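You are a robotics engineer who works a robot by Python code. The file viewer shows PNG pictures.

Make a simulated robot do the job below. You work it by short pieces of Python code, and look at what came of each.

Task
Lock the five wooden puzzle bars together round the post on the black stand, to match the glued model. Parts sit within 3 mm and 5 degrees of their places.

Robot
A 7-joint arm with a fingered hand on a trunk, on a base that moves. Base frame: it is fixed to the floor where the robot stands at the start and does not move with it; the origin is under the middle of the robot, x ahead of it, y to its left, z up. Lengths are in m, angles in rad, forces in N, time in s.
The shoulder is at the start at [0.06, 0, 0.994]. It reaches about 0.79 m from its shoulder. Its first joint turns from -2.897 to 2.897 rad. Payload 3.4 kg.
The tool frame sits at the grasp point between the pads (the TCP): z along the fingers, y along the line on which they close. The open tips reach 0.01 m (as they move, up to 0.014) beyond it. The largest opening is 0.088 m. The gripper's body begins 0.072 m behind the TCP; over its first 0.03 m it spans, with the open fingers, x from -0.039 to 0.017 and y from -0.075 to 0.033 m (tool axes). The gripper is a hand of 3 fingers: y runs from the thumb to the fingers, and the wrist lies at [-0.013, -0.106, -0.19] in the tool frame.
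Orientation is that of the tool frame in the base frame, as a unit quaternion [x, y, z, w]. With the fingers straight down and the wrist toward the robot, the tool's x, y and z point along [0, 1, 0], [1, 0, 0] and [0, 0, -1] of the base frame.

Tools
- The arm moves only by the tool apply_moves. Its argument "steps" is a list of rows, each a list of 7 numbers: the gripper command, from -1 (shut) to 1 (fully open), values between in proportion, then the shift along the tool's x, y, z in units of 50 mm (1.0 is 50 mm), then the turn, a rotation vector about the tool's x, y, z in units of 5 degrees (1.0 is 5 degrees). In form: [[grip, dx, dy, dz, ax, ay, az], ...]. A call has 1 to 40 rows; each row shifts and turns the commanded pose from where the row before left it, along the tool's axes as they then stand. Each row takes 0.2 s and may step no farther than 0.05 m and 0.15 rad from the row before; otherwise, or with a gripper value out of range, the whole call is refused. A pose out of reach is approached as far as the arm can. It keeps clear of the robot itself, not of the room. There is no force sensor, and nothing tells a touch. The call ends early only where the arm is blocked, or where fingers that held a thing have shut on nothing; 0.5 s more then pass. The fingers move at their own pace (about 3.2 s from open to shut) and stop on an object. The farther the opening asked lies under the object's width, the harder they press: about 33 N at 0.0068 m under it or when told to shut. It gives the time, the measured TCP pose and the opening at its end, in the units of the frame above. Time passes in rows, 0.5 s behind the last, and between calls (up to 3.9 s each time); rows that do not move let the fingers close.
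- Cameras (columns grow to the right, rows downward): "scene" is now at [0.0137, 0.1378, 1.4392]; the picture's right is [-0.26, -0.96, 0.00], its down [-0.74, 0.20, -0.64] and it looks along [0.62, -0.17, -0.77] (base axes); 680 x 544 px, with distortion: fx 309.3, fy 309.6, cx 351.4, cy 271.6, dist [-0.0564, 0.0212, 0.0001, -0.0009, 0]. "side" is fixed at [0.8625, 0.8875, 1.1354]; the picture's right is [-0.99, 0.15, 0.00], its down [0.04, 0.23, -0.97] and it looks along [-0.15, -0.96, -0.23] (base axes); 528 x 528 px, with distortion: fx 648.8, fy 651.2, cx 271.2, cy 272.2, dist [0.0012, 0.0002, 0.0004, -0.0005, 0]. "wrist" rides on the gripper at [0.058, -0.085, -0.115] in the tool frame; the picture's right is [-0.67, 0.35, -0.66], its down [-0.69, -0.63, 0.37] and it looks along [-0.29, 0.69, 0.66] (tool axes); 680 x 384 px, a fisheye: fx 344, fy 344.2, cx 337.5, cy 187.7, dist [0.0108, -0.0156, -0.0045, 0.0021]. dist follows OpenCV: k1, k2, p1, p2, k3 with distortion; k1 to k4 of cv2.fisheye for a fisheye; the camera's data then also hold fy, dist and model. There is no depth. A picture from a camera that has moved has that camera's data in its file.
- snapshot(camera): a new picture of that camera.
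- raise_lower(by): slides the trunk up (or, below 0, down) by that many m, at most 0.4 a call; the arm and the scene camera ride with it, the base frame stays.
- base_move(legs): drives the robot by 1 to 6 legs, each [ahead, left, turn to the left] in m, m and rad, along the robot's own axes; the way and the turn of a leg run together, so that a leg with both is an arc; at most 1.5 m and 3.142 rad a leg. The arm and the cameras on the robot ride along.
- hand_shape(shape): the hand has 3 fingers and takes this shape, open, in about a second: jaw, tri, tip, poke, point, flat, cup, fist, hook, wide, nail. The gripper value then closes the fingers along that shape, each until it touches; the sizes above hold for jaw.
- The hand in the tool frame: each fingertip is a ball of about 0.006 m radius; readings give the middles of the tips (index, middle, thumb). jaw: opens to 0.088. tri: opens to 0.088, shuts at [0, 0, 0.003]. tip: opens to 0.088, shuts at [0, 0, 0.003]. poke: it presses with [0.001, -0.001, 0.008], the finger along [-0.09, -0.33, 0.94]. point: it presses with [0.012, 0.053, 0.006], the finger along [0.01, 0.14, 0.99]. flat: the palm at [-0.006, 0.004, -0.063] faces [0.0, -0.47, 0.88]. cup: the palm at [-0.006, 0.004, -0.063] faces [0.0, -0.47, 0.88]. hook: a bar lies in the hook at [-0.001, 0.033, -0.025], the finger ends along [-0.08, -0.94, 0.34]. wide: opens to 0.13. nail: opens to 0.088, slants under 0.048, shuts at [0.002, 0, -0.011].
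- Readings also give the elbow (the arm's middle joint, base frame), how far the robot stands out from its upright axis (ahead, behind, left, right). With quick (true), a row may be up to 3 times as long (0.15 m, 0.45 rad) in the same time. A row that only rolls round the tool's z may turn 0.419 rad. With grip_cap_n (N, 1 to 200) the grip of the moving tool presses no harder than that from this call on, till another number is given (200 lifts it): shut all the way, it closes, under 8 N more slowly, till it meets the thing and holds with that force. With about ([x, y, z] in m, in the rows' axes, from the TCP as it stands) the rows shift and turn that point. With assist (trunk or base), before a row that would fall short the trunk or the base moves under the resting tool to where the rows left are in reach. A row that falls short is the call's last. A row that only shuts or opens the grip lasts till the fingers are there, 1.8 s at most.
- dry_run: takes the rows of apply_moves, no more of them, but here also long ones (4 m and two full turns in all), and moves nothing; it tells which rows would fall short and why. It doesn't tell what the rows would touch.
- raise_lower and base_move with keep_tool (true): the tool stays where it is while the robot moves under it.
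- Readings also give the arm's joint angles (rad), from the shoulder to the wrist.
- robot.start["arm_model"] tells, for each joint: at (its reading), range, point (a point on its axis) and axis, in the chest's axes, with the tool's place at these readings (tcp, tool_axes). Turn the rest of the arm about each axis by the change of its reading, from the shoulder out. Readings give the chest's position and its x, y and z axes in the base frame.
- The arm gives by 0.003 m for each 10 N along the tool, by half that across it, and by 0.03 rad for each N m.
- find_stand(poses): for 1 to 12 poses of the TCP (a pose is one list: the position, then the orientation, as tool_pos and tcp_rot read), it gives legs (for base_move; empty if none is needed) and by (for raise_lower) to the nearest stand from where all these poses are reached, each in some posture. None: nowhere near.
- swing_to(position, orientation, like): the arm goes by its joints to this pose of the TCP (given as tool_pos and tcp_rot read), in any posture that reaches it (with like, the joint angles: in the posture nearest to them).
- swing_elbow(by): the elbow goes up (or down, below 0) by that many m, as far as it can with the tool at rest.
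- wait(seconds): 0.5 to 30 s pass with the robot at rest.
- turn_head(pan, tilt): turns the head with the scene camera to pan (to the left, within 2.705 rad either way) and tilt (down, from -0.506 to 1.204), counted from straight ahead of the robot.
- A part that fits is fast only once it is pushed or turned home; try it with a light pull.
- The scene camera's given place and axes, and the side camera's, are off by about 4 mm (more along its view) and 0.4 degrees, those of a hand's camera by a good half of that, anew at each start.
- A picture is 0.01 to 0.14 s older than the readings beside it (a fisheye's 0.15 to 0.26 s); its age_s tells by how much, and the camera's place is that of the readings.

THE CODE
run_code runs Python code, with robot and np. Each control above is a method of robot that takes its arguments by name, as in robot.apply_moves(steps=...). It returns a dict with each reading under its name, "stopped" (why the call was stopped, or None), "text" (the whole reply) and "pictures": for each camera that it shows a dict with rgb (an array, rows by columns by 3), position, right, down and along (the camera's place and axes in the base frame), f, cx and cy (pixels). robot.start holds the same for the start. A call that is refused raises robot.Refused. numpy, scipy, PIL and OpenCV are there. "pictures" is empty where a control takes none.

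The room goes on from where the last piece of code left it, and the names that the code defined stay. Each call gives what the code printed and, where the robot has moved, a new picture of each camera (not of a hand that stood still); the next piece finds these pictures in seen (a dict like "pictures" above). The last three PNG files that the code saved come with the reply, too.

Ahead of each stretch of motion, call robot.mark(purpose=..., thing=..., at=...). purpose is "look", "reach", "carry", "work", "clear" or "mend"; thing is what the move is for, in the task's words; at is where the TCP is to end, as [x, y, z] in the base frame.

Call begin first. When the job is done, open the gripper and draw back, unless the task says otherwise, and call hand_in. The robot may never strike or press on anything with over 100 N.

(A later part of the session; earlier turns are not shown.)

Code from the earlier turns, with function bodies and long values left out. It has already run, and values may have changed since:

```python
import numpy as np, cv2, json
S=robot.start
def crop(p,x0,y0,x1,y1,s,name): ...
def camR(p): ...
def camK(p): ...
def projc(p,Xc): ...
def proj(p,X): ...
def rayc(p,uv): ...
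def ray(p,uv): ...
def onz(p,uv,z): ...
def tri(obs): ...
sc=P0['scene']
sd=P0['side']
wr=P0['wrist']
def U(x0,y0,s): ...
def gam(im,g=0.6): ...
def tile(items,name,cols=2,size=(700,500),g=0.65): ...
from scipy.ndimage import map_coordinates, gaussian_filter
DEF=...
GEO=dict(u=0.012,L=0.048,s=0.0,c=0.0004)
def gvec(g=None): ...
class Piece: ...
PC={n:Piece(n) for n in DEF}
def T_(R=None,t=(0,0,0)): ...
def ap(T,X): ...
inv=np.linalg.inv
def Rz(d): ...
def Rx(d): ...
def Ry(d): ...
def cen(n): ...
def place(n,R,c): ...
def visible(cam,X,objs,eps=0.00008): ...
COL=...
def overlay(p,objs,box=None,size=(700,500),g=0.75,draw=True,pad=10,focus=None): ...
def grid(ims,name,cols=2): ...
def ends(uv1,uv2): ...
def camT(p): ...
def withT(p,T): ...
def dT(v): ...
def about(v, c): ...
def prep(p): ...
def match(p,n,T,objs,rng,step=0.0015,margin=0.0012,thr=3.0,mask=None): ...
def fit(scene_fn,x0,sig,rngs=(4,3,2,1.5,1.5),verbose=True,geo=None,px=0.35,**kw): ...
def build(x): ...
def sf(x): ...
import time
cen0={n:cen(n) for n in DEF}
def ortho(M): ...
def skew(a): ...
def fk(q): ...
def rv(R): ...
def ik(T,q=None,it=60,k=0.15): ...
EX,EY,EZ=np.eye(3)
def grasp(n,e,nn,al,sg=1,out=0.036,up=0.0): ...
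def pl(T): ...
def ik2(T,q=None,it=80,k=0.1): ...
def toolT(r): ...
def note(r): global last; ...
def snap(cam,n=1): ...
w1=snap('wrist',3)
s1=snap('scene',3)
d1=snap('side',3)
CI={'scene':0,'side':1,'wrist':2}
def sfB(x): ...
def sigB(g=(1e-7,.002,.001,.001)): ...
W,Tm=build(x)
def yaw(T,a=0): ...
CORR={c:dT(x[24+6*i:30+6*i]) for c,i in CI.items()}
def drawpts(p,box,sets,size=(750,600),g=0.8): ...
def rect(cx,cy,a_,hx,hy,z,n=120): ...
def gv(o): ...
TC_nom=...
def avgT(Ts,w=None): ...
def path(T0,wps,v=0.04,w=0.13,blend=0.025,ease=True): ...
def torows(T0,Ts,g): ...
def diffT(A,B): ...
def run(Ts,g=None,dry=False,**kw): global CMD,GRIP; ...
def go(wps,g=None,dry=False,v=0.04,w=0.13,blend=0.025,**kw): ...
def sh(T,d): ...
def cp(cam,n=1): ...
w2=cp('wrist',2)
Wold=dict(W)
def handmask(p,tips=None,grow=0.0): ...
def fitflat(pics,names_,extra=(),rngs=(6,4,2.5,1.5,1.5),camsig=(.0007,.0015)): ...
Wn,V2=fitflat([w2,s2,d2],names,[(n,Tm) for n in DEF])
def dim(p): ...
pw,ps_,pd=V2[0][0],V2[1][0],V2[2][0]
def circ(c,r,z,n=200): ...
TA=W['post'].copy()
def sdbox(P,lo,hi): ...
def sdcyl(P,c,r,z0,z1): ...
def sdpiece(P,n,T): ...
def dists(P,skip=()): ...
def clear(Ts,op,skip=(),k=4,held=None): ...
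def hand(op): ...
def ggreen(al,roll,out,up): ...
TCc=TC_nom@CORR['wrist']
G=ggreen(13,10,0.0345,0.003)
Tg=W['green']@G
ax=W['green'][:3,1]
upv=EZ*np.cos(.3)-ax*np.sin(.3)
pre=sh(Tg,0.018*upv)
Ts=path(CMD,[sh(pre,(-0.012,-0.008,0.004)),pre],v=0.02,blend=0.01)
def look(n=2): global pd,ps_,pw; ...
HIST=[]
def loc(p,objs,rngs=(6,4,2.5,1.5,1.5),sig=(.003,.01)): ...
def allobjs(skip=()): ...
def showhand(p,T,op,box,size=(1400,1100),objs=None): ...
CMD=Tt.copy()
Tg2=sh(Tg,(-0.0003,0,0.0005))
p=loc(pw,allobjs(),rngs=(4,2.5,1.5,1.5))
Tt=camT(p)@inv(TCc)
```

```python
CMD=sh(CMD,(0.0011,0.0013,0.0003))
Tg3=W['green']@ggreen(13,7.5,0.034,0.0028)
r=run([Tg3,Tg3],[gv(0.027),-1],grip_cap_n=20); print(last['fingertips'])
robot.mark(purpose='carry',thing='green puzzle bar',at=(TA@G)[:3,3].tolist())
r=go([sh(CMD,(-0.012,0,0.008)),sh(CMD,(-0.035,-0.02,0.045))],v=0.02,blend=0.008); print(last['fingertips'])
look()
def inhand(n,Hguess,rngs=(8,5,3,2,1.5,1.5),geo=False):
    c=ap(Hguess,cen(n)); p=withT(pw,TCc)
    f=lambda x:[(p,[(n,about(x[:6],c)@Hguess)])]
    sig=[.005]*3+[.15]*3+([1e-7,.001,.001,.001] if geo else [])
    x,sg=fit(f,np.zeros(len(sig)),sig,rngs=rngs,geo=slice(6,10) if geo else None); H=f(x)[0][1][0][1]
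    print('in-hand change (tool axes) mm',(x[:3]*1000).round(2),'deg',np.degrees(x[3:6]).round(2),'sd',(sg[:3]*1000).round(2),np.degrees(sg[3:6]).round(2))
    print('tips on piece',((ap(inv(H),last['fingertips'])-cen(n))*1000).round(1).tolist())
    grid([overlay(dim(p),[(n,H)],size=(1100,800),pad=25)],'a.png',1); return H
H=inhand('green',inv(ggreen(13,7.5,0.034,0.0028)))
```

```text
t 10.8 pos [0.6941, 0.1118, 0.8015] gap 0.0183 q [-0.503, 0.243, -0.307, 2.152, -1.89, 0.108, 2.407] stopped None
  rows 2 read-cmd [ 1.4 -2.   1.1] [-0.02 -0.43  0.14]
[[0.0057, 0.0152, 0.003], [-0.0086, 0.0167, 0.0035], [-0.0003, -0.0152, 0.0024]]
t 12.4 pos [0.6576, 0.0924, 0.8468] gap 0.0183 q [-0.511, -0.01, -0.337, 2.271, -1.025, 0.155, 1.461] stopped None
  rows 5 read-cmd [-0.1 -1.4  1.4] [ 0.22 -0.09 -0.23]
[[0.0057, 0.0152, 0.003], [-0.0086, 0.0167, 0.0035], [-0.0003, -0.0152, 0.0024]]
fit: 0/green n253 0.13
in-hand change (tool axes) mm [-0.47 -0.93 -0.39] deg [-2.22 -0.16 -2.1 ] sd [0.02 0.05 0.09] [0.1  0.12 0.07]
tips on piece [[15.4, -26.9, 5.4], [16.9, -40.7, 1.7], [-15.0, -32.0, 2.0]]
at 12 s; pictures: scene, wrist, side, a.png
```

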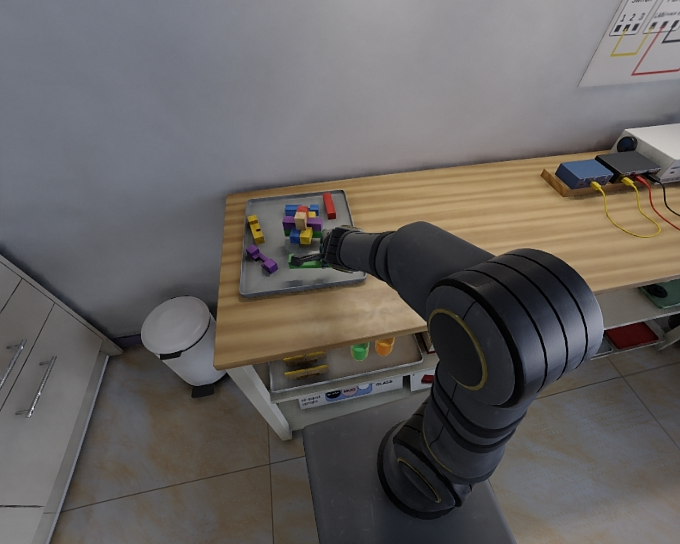

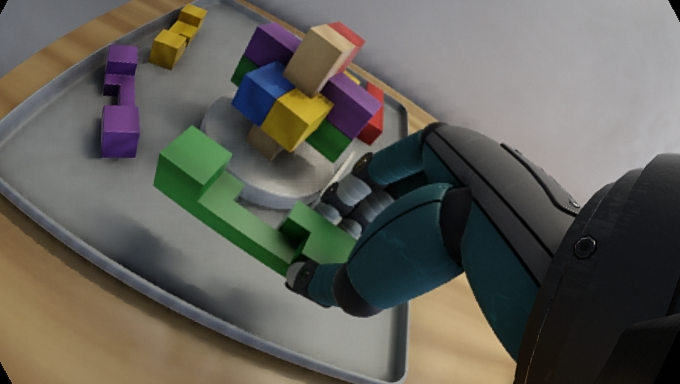

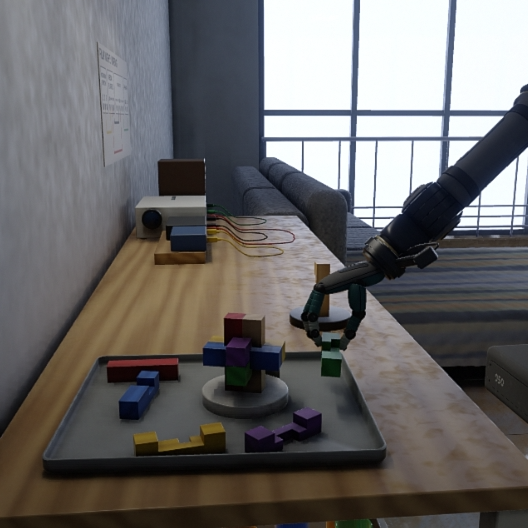

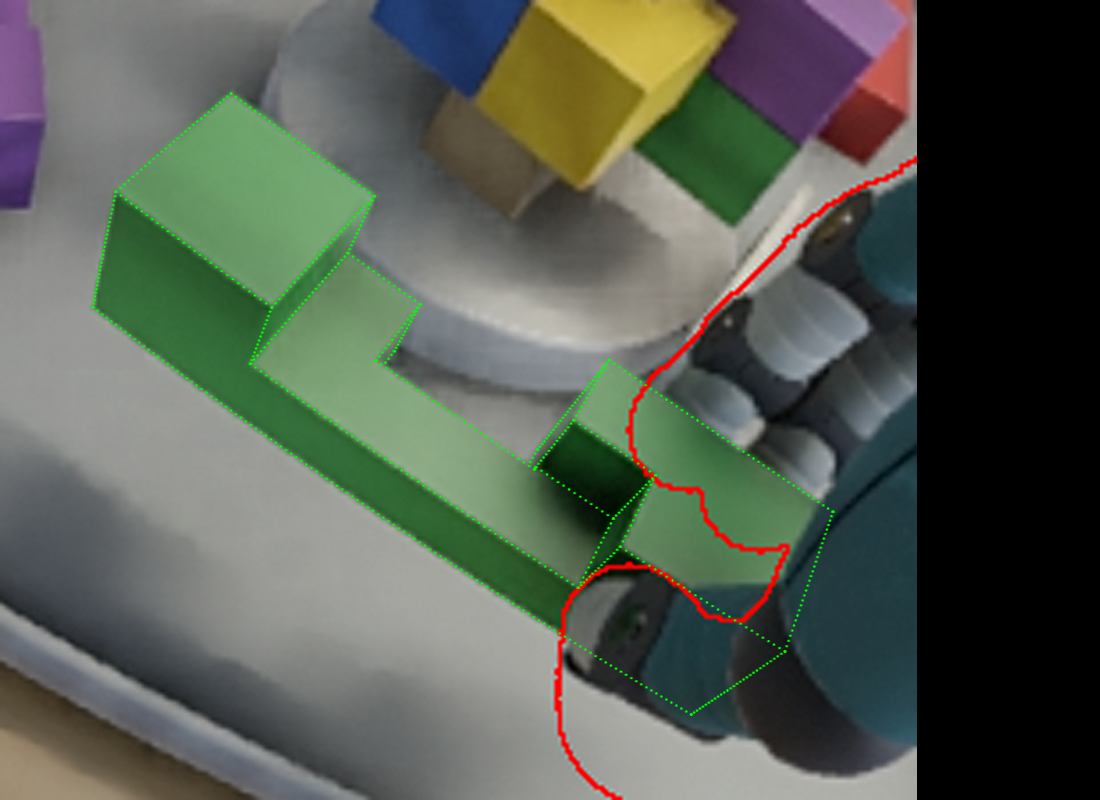

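```python
def handmask(p,tips=None,fingers=True):
    tips=np.array(last['fingertips'] if tips is None else tips); m=np.zeros(p['rgb'].shape[:2],np.uint8)
    cv2.fillPoly(m,[np.array([(432,119),(505,140),(578,200),(640,165),(680,148),(680,384),(490,384),(494,365),(510,358),(478,318),(460,280),(385,320),(355,328),(330,305),(328,272),(344,260),(354,233),(385,201),(380,145)])],1)
    Ti=inv(TCc)
    def cap(A,B,ra,rb):
        for t in np.linspace(0,1,15):
            X=ap(Ti,A+(B-A)*t); u,v=projc(p,X)[0]; cv2.circle(m,(int(u),int(v)),int(344*(ra+(rb-ra)*t)/np.linalg.norm(X))+1,1,-1)
    if fingers:
        for f in tips[:2]:
            j=f+[0.001,0.009,-0.007]; k=f+[0.001,0.018,-0.03]; cap(f,j,0.007,0.008); cap(j,k,0.008,0.009); cap(k,np.array([f[0],0.026,-0.066]),0.009,0.0105)
    f=tips[2]; k=f+[0,-0.008,-0.015]; cap(f,k,0.0078,0.0085); cap(k,np.array([-0.001,-0.033,-0.041]),0.0085,0.0095)
    return m>0
_match=match
def match(p,n,T,objs,rng,**kw):
    return _match(p,n,T,objs,rng,mask=p.get('mask_'+n),**kw)
def at(dx=0,dy=0,dz=0,R=None): return TA@T_(R,np.array([dx,dy,dz])/1000)
Hi=inv(H)
wps=[T_(Rz(-35)@CMD[:3,:3],(0.60,-0.05,0.93)),at(28,-8,100)@Hi,at(30,0,40)@Hi,at(22,0,1)@Hi]
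print(clear(path(CMD,wps,v=0.01,w=0.0325),0.022,('green',),held=('green',H),k=5)); print(clear([at(dx)@Hi for dx in range(-1,22,2)],0.022,('green',)))
go(wps,dry=True)
```

```text
held-post 10.5 held-stand 25.2 held-rim 36.1 held-model 39.4 held-floor 41.1
thumb-post 13.5 middle-stand 30.4 middle-floor 46.3 cam-rim 167.9
15 rows: every row is in reach
fingertips at the last pose, as now bent (base frame): [[0.576, -0.233, 0.837], [0.561, -0.233, 0.833], [0.572, -0.202, 0.834]]
at 12 s; pictures: scene, wrist, side
```

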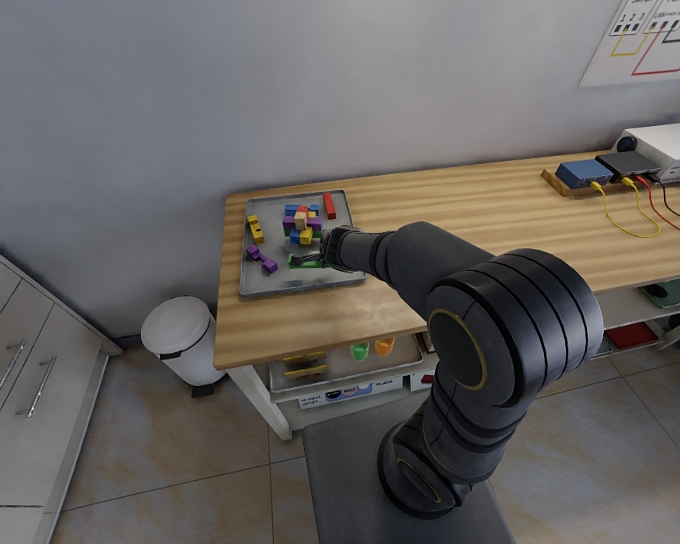

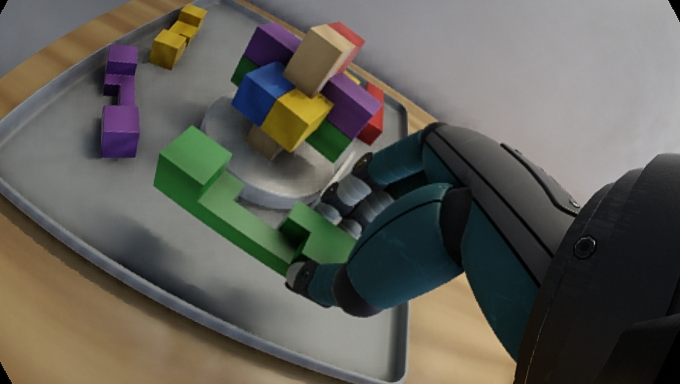

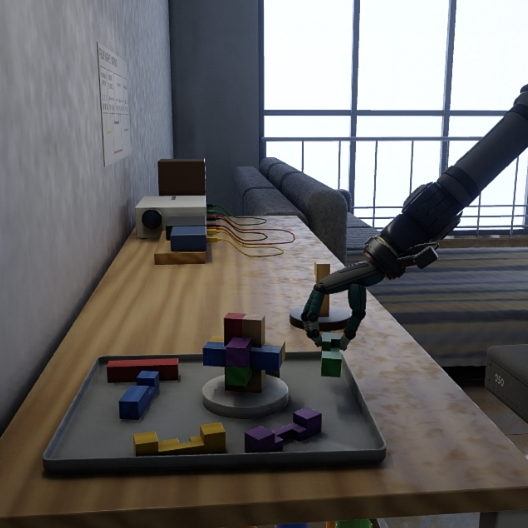

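```python
r=go([T_(Rz(-35)@CMD[:3,:3],(0.60,-0.05,0.93)),at(18,-8,102)@Hi,at(30,0,72)@Hi])
look()
def rel(T,n=None):
    D=inv(TA)@T; c=np.zeros(3) if n is None else cen(n); return ((ap(D,c)-c)*1000).round(2),np.degrees(rv(D[:3,:3])).round(2)
def extmask(p,T,op):
    m=np.zeros(p['rgb'].shape[:2],np.uint8); nm,Hh=hand(op); X=ap(T,Hh[:,:3]); uv=proj(p,X)
    for (u,v),x_,r_ in zip(uv,X,Hh[:,3]): cv2.circle(m,(int(u),int(v)),int(p['f']*(r_+0.002)/np.linalg.norm(x_-p['position']))+2,1,-1)
    return m>0
ASM=['post']
def meas(held=None,free=(),rngs=(6,4,2.5,1.5,1.5),side=True,scene=False,show=True,hs=(.003,.08),fs=(.002,.04),geo=False,extra=()):
    """post is fixed at TA; solves the wrist camera, the held bar and the freed bars"""
    global H,Tt,VV
    pw['mask']=handmask(pw)
    if held: pw['mask_'+held]=handmask(pw,fingers=False)
    T0=camT(pw)@inv(TCc); mov=([held] if held else [])+list(free); Wz={n:(T0@H if n==held else W[n]) for n in mov}
    oth=[]
    for use,p in ((side,pd),(scene,ps_)):
        if use:
            q=withT(p,camT(p)@EXT.get(p['cam'],np.eye(4))); q['mask']=extmask(q,T0,last['finger_gap']+0.002); oth.append(q)
    def f(x):
        o=[(n,about(x[6+6*i:12+6*i],ap(Wz[n],cen(n)))@(about(x[:6],T0[:3,3]) if n==held else np.eye(4))@Wz[n]) for i,n in enumerate(mov)]+[(n,W[n]) for n in ASM if n not in mov]+list(extra)
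        return [(withT(pw,about(x[:6],T0[:3,3])@camT(pw)),o)]+[(q,o) for q in oth]
    sig=np.r_[[.002]*3,[.003]*3,np.concatenate([[(hs if n==held else fs)[0]]*3+[(hs if n==held else fs)[1]]*3 for n in mov]+[[]]),[1e-7,.001,.001,.001] if geo else []]
    x,sg=fit(f,np.zeros(len(sig)),sig,rngs=rngs,geo=slice(len(sig)-4,len(sig)) if geo else None); VV=f(x); Tt=camT(VV[0][0])@inv(TCc)
    A=TA[:3,:3]; d=diffT(Tt,CMD); print('cam adj(model axes)',(x[:3]@A*1000).round(2),np.degrees(x[3:6]@A).round(2),'| tool-cmd',(d[0]@A).round(2),(d[1]@A).round(2))
    for i,n in enumerate(mov):
        W[n]=VV[0][1][i][1]; print(' ',n,*rel(W[n],n))
    if held:
        Hn=inv(Tt)@W[held]; D=inv(H)@Hn; print('  slip (piece axes)',((ap(D,cen(held))-cen(held))*1000).round(2),np.degrees(rv(D[:3,:3])).round(2)); H=Hn
    if show:
        p,o=VV[0]; foc=mov+ASM; o=o[:len(o)-len(extra)]; grid([np.hstack([overlay(p,o,size=(950,850),pad=15),overlay(withT(pd,camT(pd)@EXT.get('side',np.eye(4))),o,size=(600,850),pad=8)])],'a.png',1)
EXT={}
meas('green',side=False)
```

```text
t 16.0 pos [0.5701, -0.2253, 0.9078] gap 0.0183 q [-0.161, -0.049, -0.545, 2.068, -0.899, 0.864, 1.855] stopped None
  rows 13 read-cmd [ 0.1 -1.6 -0.2] [ 0.19 -0.1   0.12]
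fit: 0/green n261 0.12, 0/post n217 0.08
cam adj(model axes) [-0.58 -1.69 -3.77] [-0.14  0.18  0.03] | tool-cmd [ 0.05 -0.88 -3.15] [0.12 0.36 0.05]
  green [31.18 -0.39 69.19] [ 0.39  0.75 -1.61]
  slip (piece axes) [1.19 0.48 0.28] [ 0.27  0.39 -1.66]
at 16 s; pictures: scene, wrist, side, a.png
```

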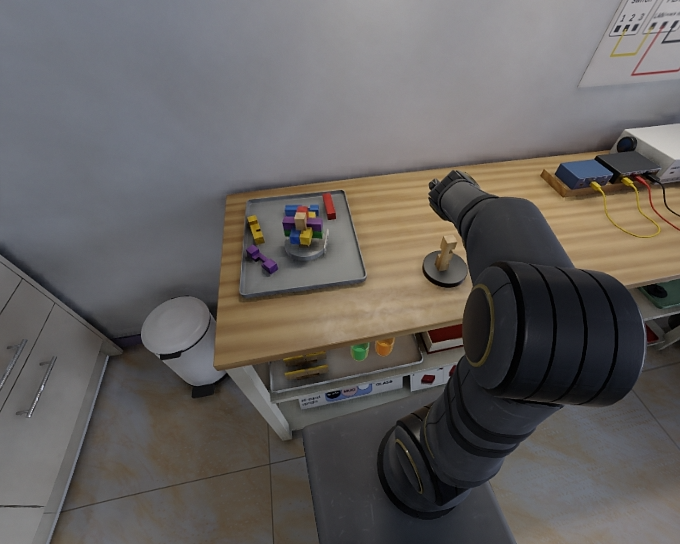

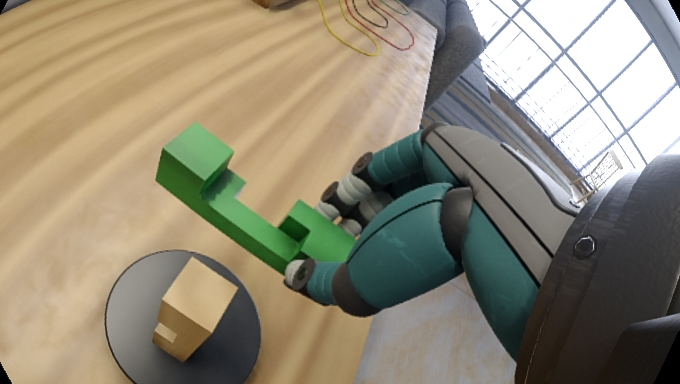

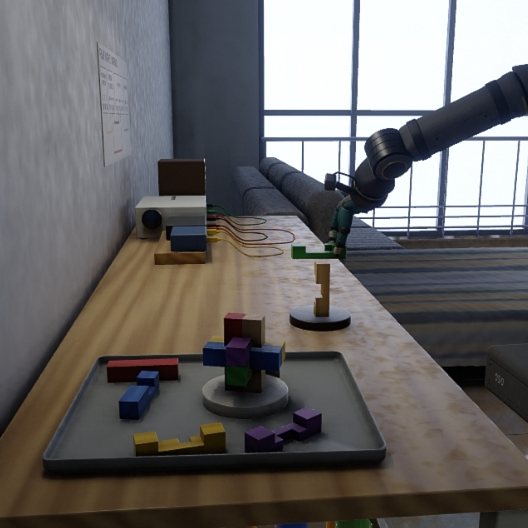

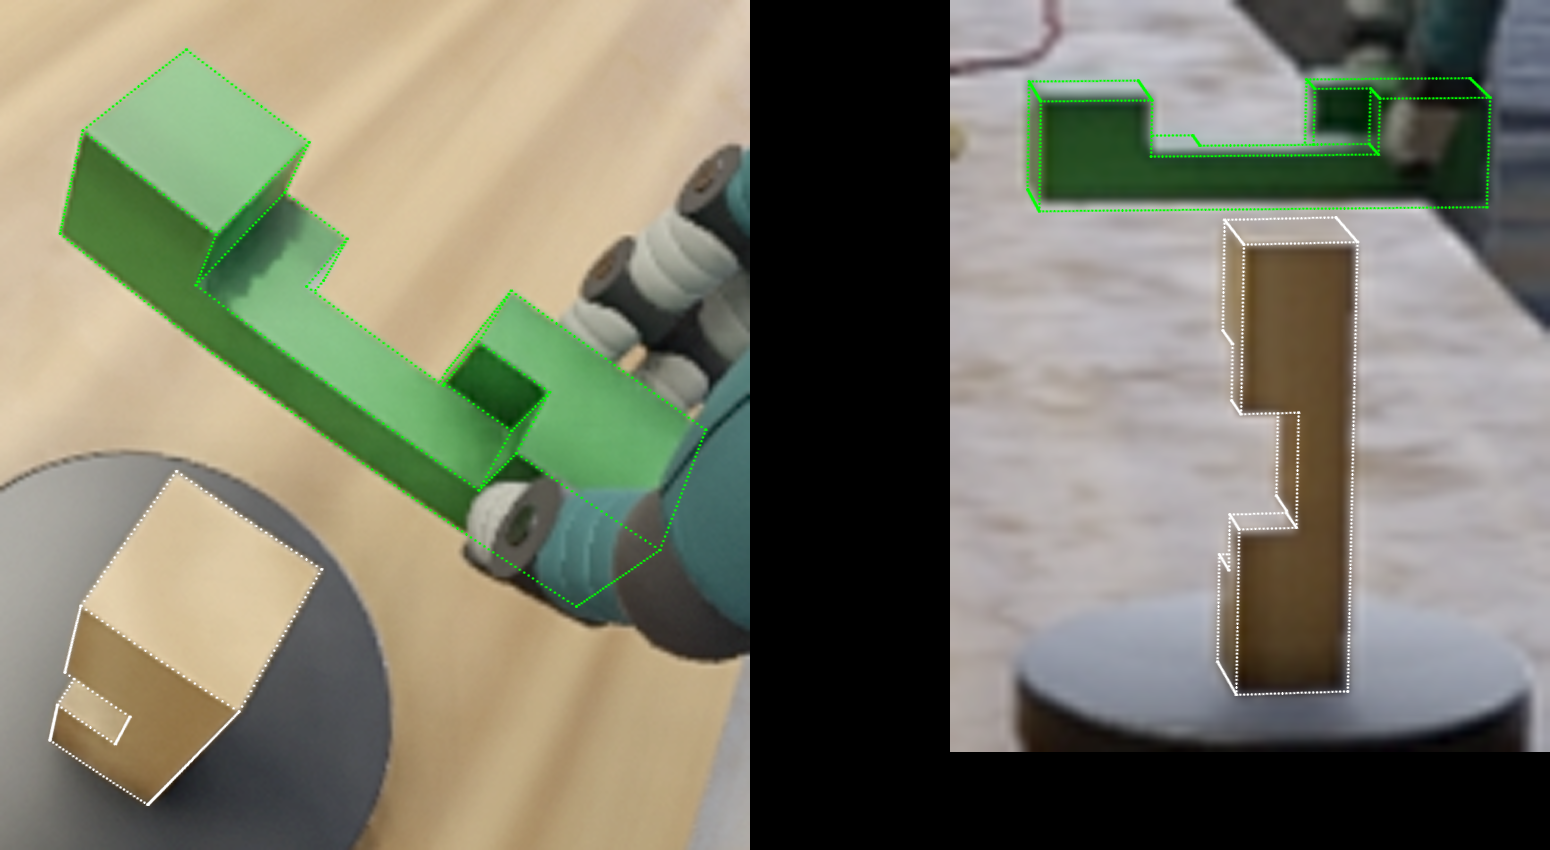

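```python
GAM=2.2
def prep(p):
    c=p.setdefault('cache',{})
    if GAM not in c:
        f=(p['rgb'].astype(np.float32)/255)**GAM; c[GAM]=np.stack([gaussian_filter(f[...,k],0.6) for k in range(3)])
    return c[GAM]
class Disc:
    cen=np.zeros(3)
    def __init__(s,r=0.055): s.r=r
    def boxes(s,g=None): return np.array([[[0,0,-1.],[1e-6,1e-6,-0.999]]])
    def samples(s,step,margin):
        t=np.linspace(0,2*np.pi,int(2*np.pi*s.r/step/1.5),endpoint=False); P=np.zeros((len(t),3,4))
        P[:,0,0]=s.r/.012*np.cos(t); P[:,1,0]=s.r/.012*np.sin(t); P[:,2,0]=-4
        return P,np.c_[-np.sin(t),np.cos(t),0*t],np.zeros(len(t),int)
PC['disc']=Disc(); COL['disc']=(255,160,0)
from functools import lru_cache
def _match(p,n,T,objs,rng,step=0.0015,margin=0.0012,thr=3.0,mask=None):
    P,D,I=PC[n].samples(step,margin); X=ap(T,P@gvec()); H_,Wd=p['rgb'].shape[:2]
    uv=proj(p,X); ok=(uv[:,0]>rng+2)&(uv[:,0]<Wd-rng-3)&(uv[:,1]>rng+2)&(uv[:,1]<H_-rng-3)&((X-p['position'])@p['along']>0.02)
    P,D,I,X=P[ok],D[ok],I[ok],X[ok]
    if len(X)==0: return None
    v=visible(p['position'],X,objs); P,D,I,X=P[v],D[v],I[v],X[v]
    if len(X)==0: return None
    uv=proj(p,X); t=proj(p,X+1e-4*D@T[:3,:3].T)-uv; tl=np.linalg.norm(t,axis=1,keepdims=True); t/=tl; N=np.c_[-t[:,1],t[:,0]]
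    ok=np.ones(len(X),bool); mask=p.get('mask') if mask is None else mask
    if mask is not None:
        ii=np.round(uv).astype(int); ok&=~mask[ii[:,1],ii[:,0]]
    dv=uv[None]-uv[:,None]; dd=np.linalg.norm(dv,axis=2); par=abs(t@t.T)>0.9; dn=abs((dv*N[:,None]).sum(2))
    ok&=~((dd<3.2)&(dn<2.6)&par&(I[:,None]!=I[None])&(dn>0.3)).any(1)
    P,uv,N,I,t,tl=P[ok],uv[ok],N[ok],I[ok],t[ok],tl[ok]
    if len(uv)==0: return None
    s=np.arange(-rng-1,rng+1.01,0.25); F=prep(p); prof=0
    for o in(-1,0,1):
        q=uv[:,None]+s[None,:,None]*N[:,None]+o*0.8*t[:,None]
        prof=prof+np.stack([cv2.remap(F[k],q[...,0].astype(np.float32),q[...,1].astype(np.float32),cv2.INTER_LANCZOS4) for k in range(3)],-1)/3
    mm=np.maximum((prof.max(1,keepdims=True)+prof.min(1,keepdims=True))/2,0.1**GAM); prof=prof*255/GAM*mm**(1/GAM-1)
    dg=prof[:,4:]-prof[:,:-4]; gr=np.linalg.norm(dg,axis=2); ss=s[2:-2]
    pk=(gr[:,1:-1]>=gr[:,:-2])&(gr[:,1:-1]>gr[:,2:])
    scv=np.where(pk,gr[:,1:-1]**0.7*np.exp(-0.5*(ss[1:-1]/(0.7*rng))**2),0); j=scv.argmax(1)+1; r=np.arange(len(j))
    g0,g1,g2=gr[r,j-1],gr[r,j],gr[r,j+1]; off=ss[j]+0.25*0.5*(g0-g2)/np.minimum(g0-2*g1+g2,-1e-6)
    ok=(scv.max(1)>0)&(g1>thr)
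    if not ok.any(): return None
    w=np.clip(g1/16,0.15,1)*np.sqrt(np.clip(tl[:,0]*step/1e-4/2,0.1,1))
    return dict(P=P[ok],uv=(uv+off[:,None]*N)[ok],N=N[ok],w=w[ok],I=I[ok],pol=dg[r,j].mean(1)[ok],g=g1[ok],n=n)
h3=HIST[2]; h4=HIST[3]
for h in HIST: h['w']['mask']=handmask(h['w'],h['r']['fingertips']); 
for h in (h3,h4): h['w']['mask_green']=handmask(h['w'],h['r']['fingertips'],False); h['d']['mask']=sd['mask']|extmask(h['d'],camT(h['w'])@inv(TCc),0.021)
def rawp(p): return withT(p,p['raw']) if 'raw' in p else p
# (camera, picture, green state)
BP=[('scene',sc,0),('side',d1,0),('wrist',wr,0),('scene',s1,0),('wrist',w1,0),('wrist',w2,1),('wrist',HIST[0]['w'],1),('wrist',HIST[1]['w'],1),('wrist',h3['w'],2),('side',h3['d'],2),('wrist',h4['w'],3),('side',h4['d'],3)]
for c,p,g in BP: p.setdefault('cache',{})
wr['mask']=w1['mask']=handmask(w1,S['fingertips'])
BP=[(c,rawp(p),g) for c,p,g in BP]; BT=[camT(p) for c,p,g in BP]
GS0=[Wold['green'],Wn['green'],camT(h3['w'])@inv(TCc)@inv(Hi),sh(W['green'],(0,0,.001))]
W0=dict(W); W0['green']=GS0[0]; Tm0=Tm.copy(); nb=46+6*len(BP); C0=dict(CORR)
def sfC(x):
    Wq,Tq=build(x); GS=[Wq['green']]+[about(x[nb+6*i:nb+6*i+6],ap(GS0[i+1],cen0['green']))@GS0[i+1] for i in range(3)]
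    o=[(n,Wq[n]) for n in Wq if n!='green']+[(n,Tq) for n in DEF]+[('disc',Wq['post'])]
    return [(withT(p,BT[k]@dT(x[46+6*k:52+6*k])@dT(x[24+6*CI[c]:30+6*CI[c]])),o+[('green',GS[g])]) for k,(c,p,g) in enumerate(BP)]
PICS=[(c,p) for c,p,g in BP]; sig=np.r_[sigB(),[.003]*3,[.03]*3,[.003]*3,[.03]*3,[.003]*3,[.03]*3]
def camR(p): 
    M=np.stack([p['right'],p['down'],p['along']],1); return 1.5*M-0.5*M@M.T@M
def fit(scene_fn,x0,sig,rngs=(4,3,2,1.5,1.5),verbose=True,geo=None,px=0.35,xi=None,**kw):
    x=np.array(x0 if xi is None else xi,float); sig=np.array(sig,float); g0=gvec(); keys=['u','L','s','c']
    for rng in rngs:
        if geo is not None: GEO.update(zip(keys,g0+x[geo]))
        M=[]
        for vi,(p,objs) in enumerate(scene_fn(x)):
            oo=[(o[0],o[1]) for o in objs]
            for oi,o in enumerate(objs):
                if len(o)<3 or o[2]:
                    m=match(p,o[0],o[1],oo,rng if p['model']=='fisheye' else max(1.5,rng*0.5),**kw)
                    if m: M.append((vi,oi,m))
        def raw(x,ref=None):
            sc_=scene_fn(x); g=g0+x[geo] if geo is not None else g0; out=[];ks=[]
            for i,(vi,oi,m) in enumerate(M):
                p=sc_[vi][0]; T=sc_[vi][1][oi][1]; k=T.tobytes()+p['position'].tobytes()+p['right'].tobytes()+p['down'].tobytes()+g.tobytes(); ks.append(k)
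                out.append(ref[0][i] if ref and ref[1][i]==k else ((proj(p,ap(T,m['P']@g))-m['uv'])*m['N']).sum(1))
            return out,ks
        w=np.concatenate([m['w'] for _,_,m in M])/px
        for it in range(2):
            ref=raw(x); r=np.concatenate(ref[0]); J=np.stack([(np.concatenate(raw(x+1e-6*e,ref)[0])-r)/1e-6 for e in np.eye(len(x))],1); dx=np.zeros(len(x))
            for k in range(6):
                ww=w/np.sqrt(1+((r+J@dx)/(0.25*rng))**2); Jw=J*ww[:,None]
                Hh=Jw.T@Jw+np.diag(1/sig**2); dx=-np.linalg.solve(Hh,Jw.T@(r*ww)+(x-x0)/sig**2)
            x=x+dx
    if geo is not None: GEO.update(zip(keys,g0+x[geo]))
    fit.M=M; fit.res=raw(x)[0]; fit.cov=inv(Hh)
    if verbose: print('fit:',', '.join('%d/%s n%d %.2f'%(vi,m['n'],len(r),np.median(abs(r))) for (vi,oi,m),r in zip(M,fit.res)))
    return x,np.sqrt(np.diag(fit.cov))
xi=np.zeros(len(sig))
for c,i in CI.items(): xi[24+6*i:30+6*i]=np.r_[CORR[c][:3,3],rv(CORR[c][:3,:3])]
XS={}
for GAM in (1.0,2.2):
    t0=time.time(); GEO.update(u=.012,L=.04775,s=.00025,c=.00025)
    x,sg=fit(sfC,np.zeros(len(sig)),sig,geo=slice(42,46),rngs=(5,3,1.5,1.5),step=0.002,margin=0.0015,xi=xi,verbose=False); XS[GAM]=x
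    print(GAM,GEO,time.time()-t0); print(x[24:42].reshape(-1,6))
    for k in range(len(BP)):
        r=np.concatenate([r for (vi,oi,m),r in zip(fit.M,fit.res) if vi==k]); po=np.concatenate([m['pol'] for (vi,oi,m) in fit.M if vi==k]); s_=abs(po)>8
        print('  ',k,BP[k][0],len(r),'med %.3f'%np.median(abs(r)),'polarity bias %.3f'%np.median((r*np.sign(po))[s_]),(x[46+6*k:49+6*k]*1000).round(1),np.degrees(x[49+6*k:52+6*k]).round(2))
```

```text
1.0 {'u': np.float64(0.011999996566819028), 'L': np.float64(0.04802532427668278), 's': np.float64(0.00018377523187333543), 'c': np.float64(0.00023362590741665053)} 6.223843097686768
[[ 0.0004  0.0032 -0.0013  0.0021  0.0002 -0.0011]
 [ 0.0007  0.002  -0.0103 -0.0007 -0.0004  0.0006]
 [ 0.0005  0.0004 -0.0003 -0.0048 -0.0011 -0.0034]]
   0 scene 1585 med 0.156 polarity bias 0.048 [ 0.3  0.5 -0.6] [-0.01  0.    0.01]
   1 side 1758 med 0.157 polarity bias 0.074 [-0.  0.  0.] [-0. -0.  0.]
   2 wrist 539 med 0.172 polarity bias 0.049 [ 0.8  1.8 -2. ] [-0.03  0.06 -0.01]
   3 scene 1515 med 0.137 polarity bias 0.032 [-0.2 -0.1  0.5] [ 0.02  0.   -0.02]
   4 wrist 695 med 0.170 polarity bias 0.042 [ 1.  -0.7 -1.2] [-0.01  0.08  0.02]
   5 wrist 870 med 0.190 polarity bias 0.049 [-1.  -0.9  0.4] [-0.06  0.03  0.05]
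   6 wrist 1044 med 0.216 polarity bias 0.093 [0.9 0.2 0.6] [-0.1  -0.17 -0.04]
   7 wrist 832 med 0.211 polarity bias 0.099 [-0.6 -0.7  0.8] [-0.   -0.13  0.01]
   8 wrist 1134 med 0.193 polarity bias 0.098 [-0.4 -0.2  0.3] [0.08 0.05 0.01]
   9 side 1611 med 0.157 polarity bias 0.061 [ 0. -0.  0.] [ 0. -0. -0.]
   10 wrist 400 med 0.178 polarity bias 0.073 [-0.6  0.7  1. ] [ 0.05  0.07 -0.09]
   11 side 1715 med 0.161 polarity bias 0.065 [ 0.  0. -0.] [-0.  0. -0.]
2.2 {'u': np.float64(0.011999996717127186), 'L': np.float64(0.04801173214233644), 's': np.float64(0.000184477795177485), 'c': np.float64(0.0002451930087119478)} 6.324725389480591
[[ 0.0002  0.0027 -0.0019  0.0017  0.0007 -0.0018]
 [ 0.0009  0.004  -0.0089  0.0017 -0.0009  0.0007]
 [ 0.0007  0.0002 -0.0003 -0.0049 -0.0003 -0.0034]]
   0 scene 1580 med 0.145 polarity bias -0.043 [ 0.3  0.5 -0.7] [-0.01 -0.    0.02]
   1 side 1697 med 0.150 polarity bias -0.054 [-0.  0.  0.] [-0. -0.  0.]
   2 wrist 524 med 0.173 polarity bias -0.070 [ 0.8  1.9 -2.3] [-0.04  0.07 -0.05]
   3 scene 1509 med 0.145 polarity bias -0.050 [-0.3 -0.2  0.6] [ 0.02  0.01 -0.03]
   4 wrist 684 med 0.168 polarity bias -0.068 [ 1.4 -0.7 -1.1] [-0.02  0.07 -0.01]
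   5 wrist 884 med 0.200 polarity bias -0.083 [-1.1 -0.8  0.3] [-0.06  0.03  0.05]
   6 wrist 990 med 0.222 polarity bias -0.065 [0.7 0.1 0.6] [-0.11 -0.13 -0.04]
   7 wrist 838 med 0.207 polarity bias -0.040 [-0.7 -0.7  0.8] [-0.02 -0.12  0.02]
   8 wrist 1131 med 0.208 polarity bias -0.056 [-0.5 -0.3  0.5] [ 0.08  0.06 -0.  ]
   9 side 1553 med 0.156 polarity bias -0.074 [ 0. -0.  0.] [ 0.  0. -0.]
   10 wrist 425 med 0.175 polarity bias 0.009 [-0.4  0.6  1.1] [ 0.1   0.01 -0.02]
   11 side 1658 med 0.155 polarity bias -0.066 [ 0. -0. -0.] [ 0.  0. -0.]
at 16 s; pictures: none, as the robot has not moved
```

```python
GAM=1.6; nc=nb+18
def intr(p,v):
    q=dict(p); q['f']=p['f']*(1+v[0]); q['fy']=p['fy']*(1+v[0]+v[1]); q['cx']=p['cx']+v[2]*300; q['cy']=p['cy']+v[3]*300; q['dist']=np.array(p['dist'])+np.eye(len(p['dist']))[0]*v[4]; return q
def sfD(x): return [(intr(p,x[nc+5*CI[c]:nc+5*CI[c]+5]),o) for (p,o),(c,_,_) in zip(sfC(x),BP)]
for fi in (1e-7,1):
    sig=np.r_[sigB((3e-4,.001,.001,.001)),([.003]*3+[.03]*3)*3,np.array([.005,.002,.005,.005,.005]*3)*fi]
    GEO.update(u=.012,L=.04775,s=.00025,c=.00025)
    x,sg=fit(sfD,np.zeros(len(sig)),sig,geo=slice(42,46),rngs=(2,1.5,1.5,1.5),step=0.002,margin=0.0015,xi=np.r_[XS[2.2],np.zeros(15)],verbose=False); XS[('f',fi)]=x
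    print({k:round(v*1000,3) for k,v in GEO.items()},sg[42:46]*1000); print(x[24:42].reshape(-1,6)); print(x[nc:].reshape(3,5)); print(sg[nc:].reshape(3,5))
    for k in range(len(BP)):
        r=np.concatenate([r for (vi,oi,m),r in zip(fit.M,fit.res) if vi==k]); po=np.concatenate([m['pol'] for (vi,oi,m) in fit.M if vi==k]); s_=abs(po)>8
        print('  ',k,BP[k][0],len(r),'med %.3f'%np.median(abs(r)),'polarity bias %.3f'%np.median((r*np.sign(po))[s_]),(x[46+6*k:49+6*k]*1000).round(1),np.degrees(x[49+6*k:52+6*k]).round(2))
def resplot(k,p,box,size=(1500,1100),mag=6):
    o=overlay(p,[],box=box,size=size); s=min(size[0]/(box[2]-box[0]),size[1]/(box[3]-box[1]))
    for (vi,oi,m),r in zip(fit.M,fit.res):
        if vi==k:
            for uv,N,ri in zip(m['uv'],m['N'],r):
                A=(uv-box[:2]+.5)*s; B=A+N*ri*s*mag; cv2.line(o,tuple(A.astype(int)),tuple(B.astype(int)),(255,255,255),1); cv2.circle(o,tuple(A.astype(int)),1,(255,0,0),-1)
    return o
grid([resplot(8,BP[8][1],np.array((90,0,400,290)))],'a.png',1)
```

```text
{'u': np.float64(11.9), 'L': np.float64(47.662), 's': np.float64(0.17), 'c': np.float64(0.256)} [0.0152 0.0609 0.0072 0.0107]
[[ 0.0004  0.0021  0.0015  0.0018  0.0009 -0.0013]
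 [ 0.0019  0.0018 -0.0027  0.0002 -0.0006  0.0004]
 [ 0.0014  0.0003 -0.0003 -0.0051 -0.0008 -0.0031]]
[[0. 0. 0. 0. 0.]
 [0. 0. 0. 0. 0.]
 [0. 0. 0. 0. 0.]]
[[0. 0. 0. 0. 0.]
 [0. 0. 0. 0. 0.]
 [0. 0. 0. 0. 0.]]
   0 scene 1584 med 0.133 polarity bias -0.006 [ 0.2  0.3 -0.2] [-0.   -0.01  0.01]
   1 side 1729 med 0.139 polarity bias -0.006 [-0.  0.  0.] [-0. -0.  0.]
   2 wrist 540 med 0.152 polarity bias -0.005 [ 0.3  0.9 -1.2] [-0.02  0.03 -0.02]
   3 scene 1585 med 0.127 polarity bias -0.012 [-0.1 -0.1  0.3] [ 0.01  0.01 -0.02]
   4 wrist 692 med 0.160 polarity bias -0.015 [ 0.5 -1.2 -0.9] [-0.02  0.05  0.02]
   5 wrist 875 med 0.179 polarity bias -0.015 [-0.8 -0.6  0.1] [-0.08  0.04  0.03]
   6 wrist 996 med 0.207 polarity bias 0.001 [1.4 0.4 0.3] [-0.09 -0.14 -0.06]
   7 wrist 826 med 0.199 polarity bias 0.012 [ 0.1 -0.5  0.4] [-0.01 -0.11  0.01]
   8 wrist 1134 med 0.181 polarity bias 0.016 [-0.  -0.1  0.3] [ 0.08  0.07 -0.01]
   9 side 1585 med 0.139 polarity bias -0.014 [ 0. -0.  0.] [ 0.  0. -0.]
   10 wrist 426 med 0.161 polarity bias 0.039 [-1.   1.3  1. ] [ 0.07  0.05 -0.02]
   11 side 1680 med 0.138 polarity bias -0.003 [ 0.  0. -0.] [-0.  0. -0.]
{'u': np.float64(11.9), 'L': np.float64(47.662), 's': np.float64(0.17), 'c': np.float64(0.256)} [0.0152 0.0609 0.0072 0.0107]
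[[ 0.0004  0.0021  0.0015  0.0018  0.0009 -0.0013]
 [ 0.0019  0.0018 -0.0027  0.0002 -0.0006  0.0004]
 [ 0.0014  0.0003 -0.0003 -0.0051 -0.0008 -0.0031]]
[[0. 0. 0. 0. 0.]
 [0. 0. 0. 0. 0.]
 [0. 0. 0. 0. 0.]]
[[0.005 0.002 0.005 0.005 0.005]
 [0.005 0.002 0.005 0.005 0.005]
 [0.005 0.002 0.005 0.005 0.005]]
   0 scene 1584 med 0.133 polarity bias -0.006 [ 0.2  0.3 -0.2] [-0.   -0.01  0.01]
   1 side 1729 med 0.139 polarity bias -0.006 [-0.  0.  0.] [-0. -0.  0.]
   2 wrist 540 med 0.152 polarity bias -0.005 [ 0.3  0.9 -1.2] [-0.02  0.03 -0.02]
   3 scene 1585 med 0.127 polarity bias -0.012 [-0.1 -0.1  0.3] [ 0.01  0.01 -0.02]
   4 wrist 692 med 0.160 polarity bias -0.015 [ 0.5 -1.2 -0.9] [-0.02  0.05  0.02]
   5 wrist 875 med 0.179 polarity bias -0.015 [-0.8 -0.6  0.1] [-0.08  0.04  0.03]
   6 wrist 996 med 0.207 polarity bias 0.001 [1.4 0.4 0.3] [-0.09 -0.14 -0.06]
   7 wrist 826 med 0.199 polarity bias 0.012 [ 0.1 -0.5  0.4] [-0.01 -0.11  0.01]
   8 wrist 1134 med 0.181 polarity bias 0.016 [-0.  -0.1  0.3] [ 0.08  0.07 -0.01]
   9 side 1585 med 0.139 polarity bias -0.014 [ 0. -0.  0.] [ 0.  0. -0.]
   10 wrist 426 med 0.161 polarity bias 0.039 [-1.   1.3  1. ] [ 0.07  0.05 -0.02]
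   11 side 1680 med 0.138 polarity bias -0.003 [ 0.  0. -0.] [-0.  0. -0.]
at 16 s; pictures: a.png
```

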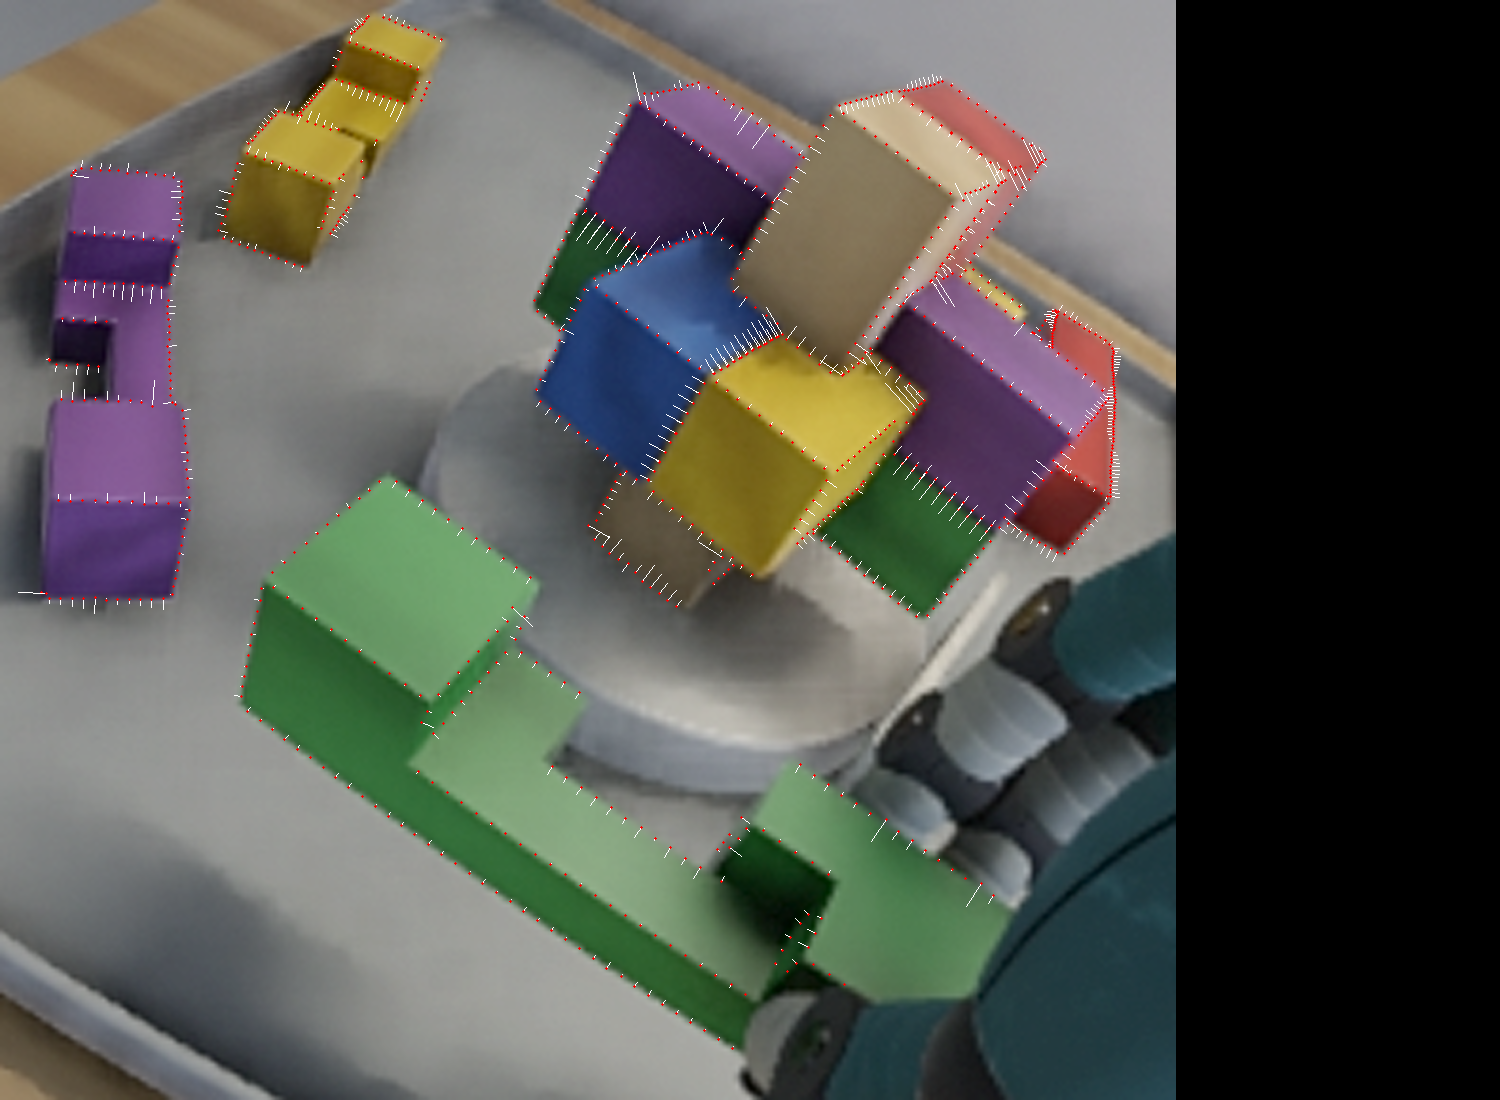

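```python
import copy
for n in list(DEF):
    q=copy.deepcopy(PC[n]); Mx=np.array([[1,0,0,0],[4,0,0,0],[0,0,.02,0],[0,0,0,.02]]); q.E=q.E@Mx; q.bx=q.bx@Mx; PC['m'+n]=q; COL['m'+n]=COL[n]
def scl(ch,p,k):
    h,w_=ch.shape; yy,xx=np.mgrid[:h,:w_].astype(np.float32); cx,cy=(w_-1)/2,(h-1)/2
    return cv2.remap(ch,(cx+(xx-cx)*(1+k)).astype(np.float32),(cy+(yy-cy)*(1+k)).astype(np.float32),cv2.INTER_LANCZOS4,borderMode=cv2.BORDER_REPLICATE)
def ca(p):
    f=p['rgb'].astype(np.float32); sat=cv2.dilate((f.max(2)-f.min(2))/(f.max(2)+20),np.ones((5,5)))<0.42; sat[:8]=sat[-8:]=False; sat[:,:35]=sat[:,-35:]=False
    hp=lambda c:gaussian_filter(c,.8)-gaussian_filter(c,2); g=hp(f[...,1])[sat]; out=[]
    for ch in (0,2):
        ks=np.linspace(-.005,.005,21); cs=[np.corrcoef(hp(scl(f[...,ch],p,k))[sat],g)[0,1] for k in ks]; i=int(np.clip(np.argmax(cs),3,17)); co=np.polyfit(ks[i-3:i+4],cs[i-3:i+4],2); out.append(-co[1]/2/co[0])
    return np.array(out)
CAe={}
for c,p,g in BP: CAe.setdefault(p['rgb'].shape[0],[]).append(ca(p))
print({k:np.array(v).round(4).tolist() for k,v in CAe.items()}); CA={k:np.median(v,0) for k,v in CAe.items()}
def prep(p):
    c=p.setdefault('cache',{})
    if 'F' not in c:
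        f=(p['rgb'].astype(np.float32)/255)**GAM; k=CA[f.shape[0]]; c['F']=np.stack([gaussian_filter(ch,0.6) for ch in (scl(f[...,0],p,k[0]),f[...,1],scl(f[...,2],p,k[1]))])
    return c['F']
USE={'post':True,'bars':True}
def sfC(x):
    Wq,Tq=build(x); GS=[Wq['green']]+[about(x[nb+6*i:nb+6*i+6],ap(GS0[i+1],cen0['green']))@GS0[i+1] for i in range(3)]
    o=[(n,Wq[n],USE['post' if n=='post' else 'bars']) for n in Wq if n!='green']+[('m'+n,Tq) for n in DEF]+[('disc',Wq['post'],False)]
    return [(withT(p,BT[k]@dT(x[46+6*k:52+6*k])@dT(x[24+6*CI[c]:30+6*CI[c]])),o+[('green',GS[g],USE['bars'])]) for k,(c,p,g) in enumerate(BP)]
def sfD(x):
    out=[]
    for (p,o),(c,_,_) in zip(sfC(x),BP):
        v=x[nc+5*CI[c]:nc+5*CI[c]+5]; q=intr(p,v); q['position']=q['position']+1e-8*v.sum(); out.append((q,o))
    return out
for up_,ub_,fi in ((0,1,1e-7),(1,0,1e-7),(1,1,1),(1,1,1e-7)):
    USE.update(post=up_,bars=ub_)
    sig=np.r_[sigB((3e-4,.001,.001,.001)),([.003]*3+[.03]*3)*3,np.array([.005,.002,.005,.005,.005]*3)*fi]
    GEO.update(u=.012,L=.04775,s=.00025,c=.00025)
    x,sg=fit(sfD,np.zeros(len(sig)),sig,geo=slice(42,46),rngs=(2,1.5,1.5,1.5),step=0.002,margin=0.0015,xi=np.r_[XS[2.2],np.zeros(15)],verbose=False); XS[(up_,ub_,fi)]=x
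    print(up_,ub_,fi,{k:float(round(v*1000,3)) for k,v in GEO.items()},sg[42:46]*1000); print(x[24:42].reshape(-1,6))
    if fi==1: print(x[nc:].reshape(3,5)); print(sg[nc:].reshape(3,5))
    print([round(float(np.median(abs(np.concatenate([r for (vi,oi,m),r in zip(fit.M,fit.res) if vi==k])))),3) for k in range(len(BP))])
print((x[46:nb].reshape(-1,6)*[1000,1000,1000,57,57,57]).round(2))
```

```text
{544: [[0.0, -0.0], [0.0, -0.0]], 528: [[-0.0, 0.0], [-0.0, 0.0], [-0.0, 0.0]], 384: [[0.0, -0.0], [0.0, -0.0001], [0.0001, -0.0001], [0.0001, -0.0001], [0.0001, -0.0001], [0.0001, -0.0], [-0.0, 0.0001]]}
0 1 1e-07 {'u': 11.92, 'L': 47.652, 's': 0.175, 'c': 0.24} [0.0188 0.0789 0.0076 0.0112]
[[ 0.      0.0017  0.0004  0.0013  0.0016 -0.0018]
 [ 0.0019  0.0022 -0.0038  0.0006 -0.0008  0.0006]
 [ 0.0014  0.0002 -0.0004 -0.0062 -0.0013 -0.0025]]
[0.14, 0.143, 0.13, 0.11, 0.107, 0.193, 0.229, 0.223, 0.239, 0.151, 0.106, 0.144]
1 0 1e-07 {'u': 11.933, 'L': 47.759, 's': 0.059, 'c': 0.202} [0.0288 0.1124 0.038  0.0649]
[[-0.0002  0.0008  0.0013  0.0002  0.0021 -0.0007]
 [ 0.0009  0.0022 -0.0046  0.0006  0.0002  0.0013]
 [ 0.0015 -0.0001 -0.     -0.0088  0.0004 -0.001 ]]
[0.154, 0.17, 0.121, 0.143, 0.109, 0.286, 0.38, 0.343, 0.364, 0.185, 0.071, 0.174]
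1 1 1 {'u': 11.942, 'L': 47.702, 's': 0.171, 'c': 0.213} [0.0167 0.0692 0.0079 0.0113]
[[-0.0011  0.0011  0.0021  0.0007 -0.0029 -0.0016]
 [ 0.0004  0.0024 -0.0045  0.0017  0.004   0.0007]
 [ 0.0018  0.      0.0003 -0.0017 -0.0024 -0.0012]]
[[-0.0019 -0.001  -0.0072 -0.0003 -0.0005]
 [-0.0008 -0.0006  0.0067 -0.0005  0.0053]
 [-0.0035  0.0035 -0.0029 -0.0066 -0.0009]]
[[0.0031 0.0011 0.0027 0.0033 0.0044]
 [0.0023 0.0008 0.0034 0.0043 0.0044]
 [0.0011 0.0005 0.0021 0.0019 0.0008]]
[0.141, 0.146, 0.124, 0.132, 0.113, 0.199, 0.232, 0.227, 0.231, 0.148, 0.089, 0.145]
1 1 1e-07 {'u': 11.923, 'L': 47.67, 's': 0.165, 'c': 0.234} [0.0157 0.065  0.0073 0.011 ]
[[ 0.0006  0.0018  0.0013  0.0015  0.0009 -0.001 ]
 [ 0.0002  0.0021 -0.0039  0.0007  0.0011  0.0003]
 [ 0.0017  0.0001 -0.0001 -0.0063 -0.0012 -0.0028]]
[0.14, 0.149, 0.129, 0.133, 0.125, 0.193, 0.232, 0.228, 0.238, 0.15, 0.099, 0.146]
[[ 0.17  0.32 -0.22 -0.01 -0.01  0.02]
 [-0.    0.    0.    0.   -0.    0.  ]
 [ 0.33  0.6  -0.65 -0.    0.03 -0.04]
 [-0.1  -0.1   0.26  0.01  0.01 -0.03]
 [ 0.48 -1.08 -0.41  0.02  0.03  0.02]
 [-0.74 -0.51 -0.32 -0.07  0.05  0.06]
 [ 1.46  0.35  0.04 -0.1  -0.14 -0.05]
 [ 0.09 -0.58  0.15 -0.02 -0.1  -0.01]
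 [-0.15 -0.01  0.01  0.1   0.1   0.01]
 [ 0.   -0.    0.    0.    0.   -0.  ]
 [-0.9   1.27  1.17 -0.02  0.01 -0.03]
 [ 0.    0.   -0.   -0.    0.    0.  ]]
at 16 s; pictures: none, as the robot has not moved
```

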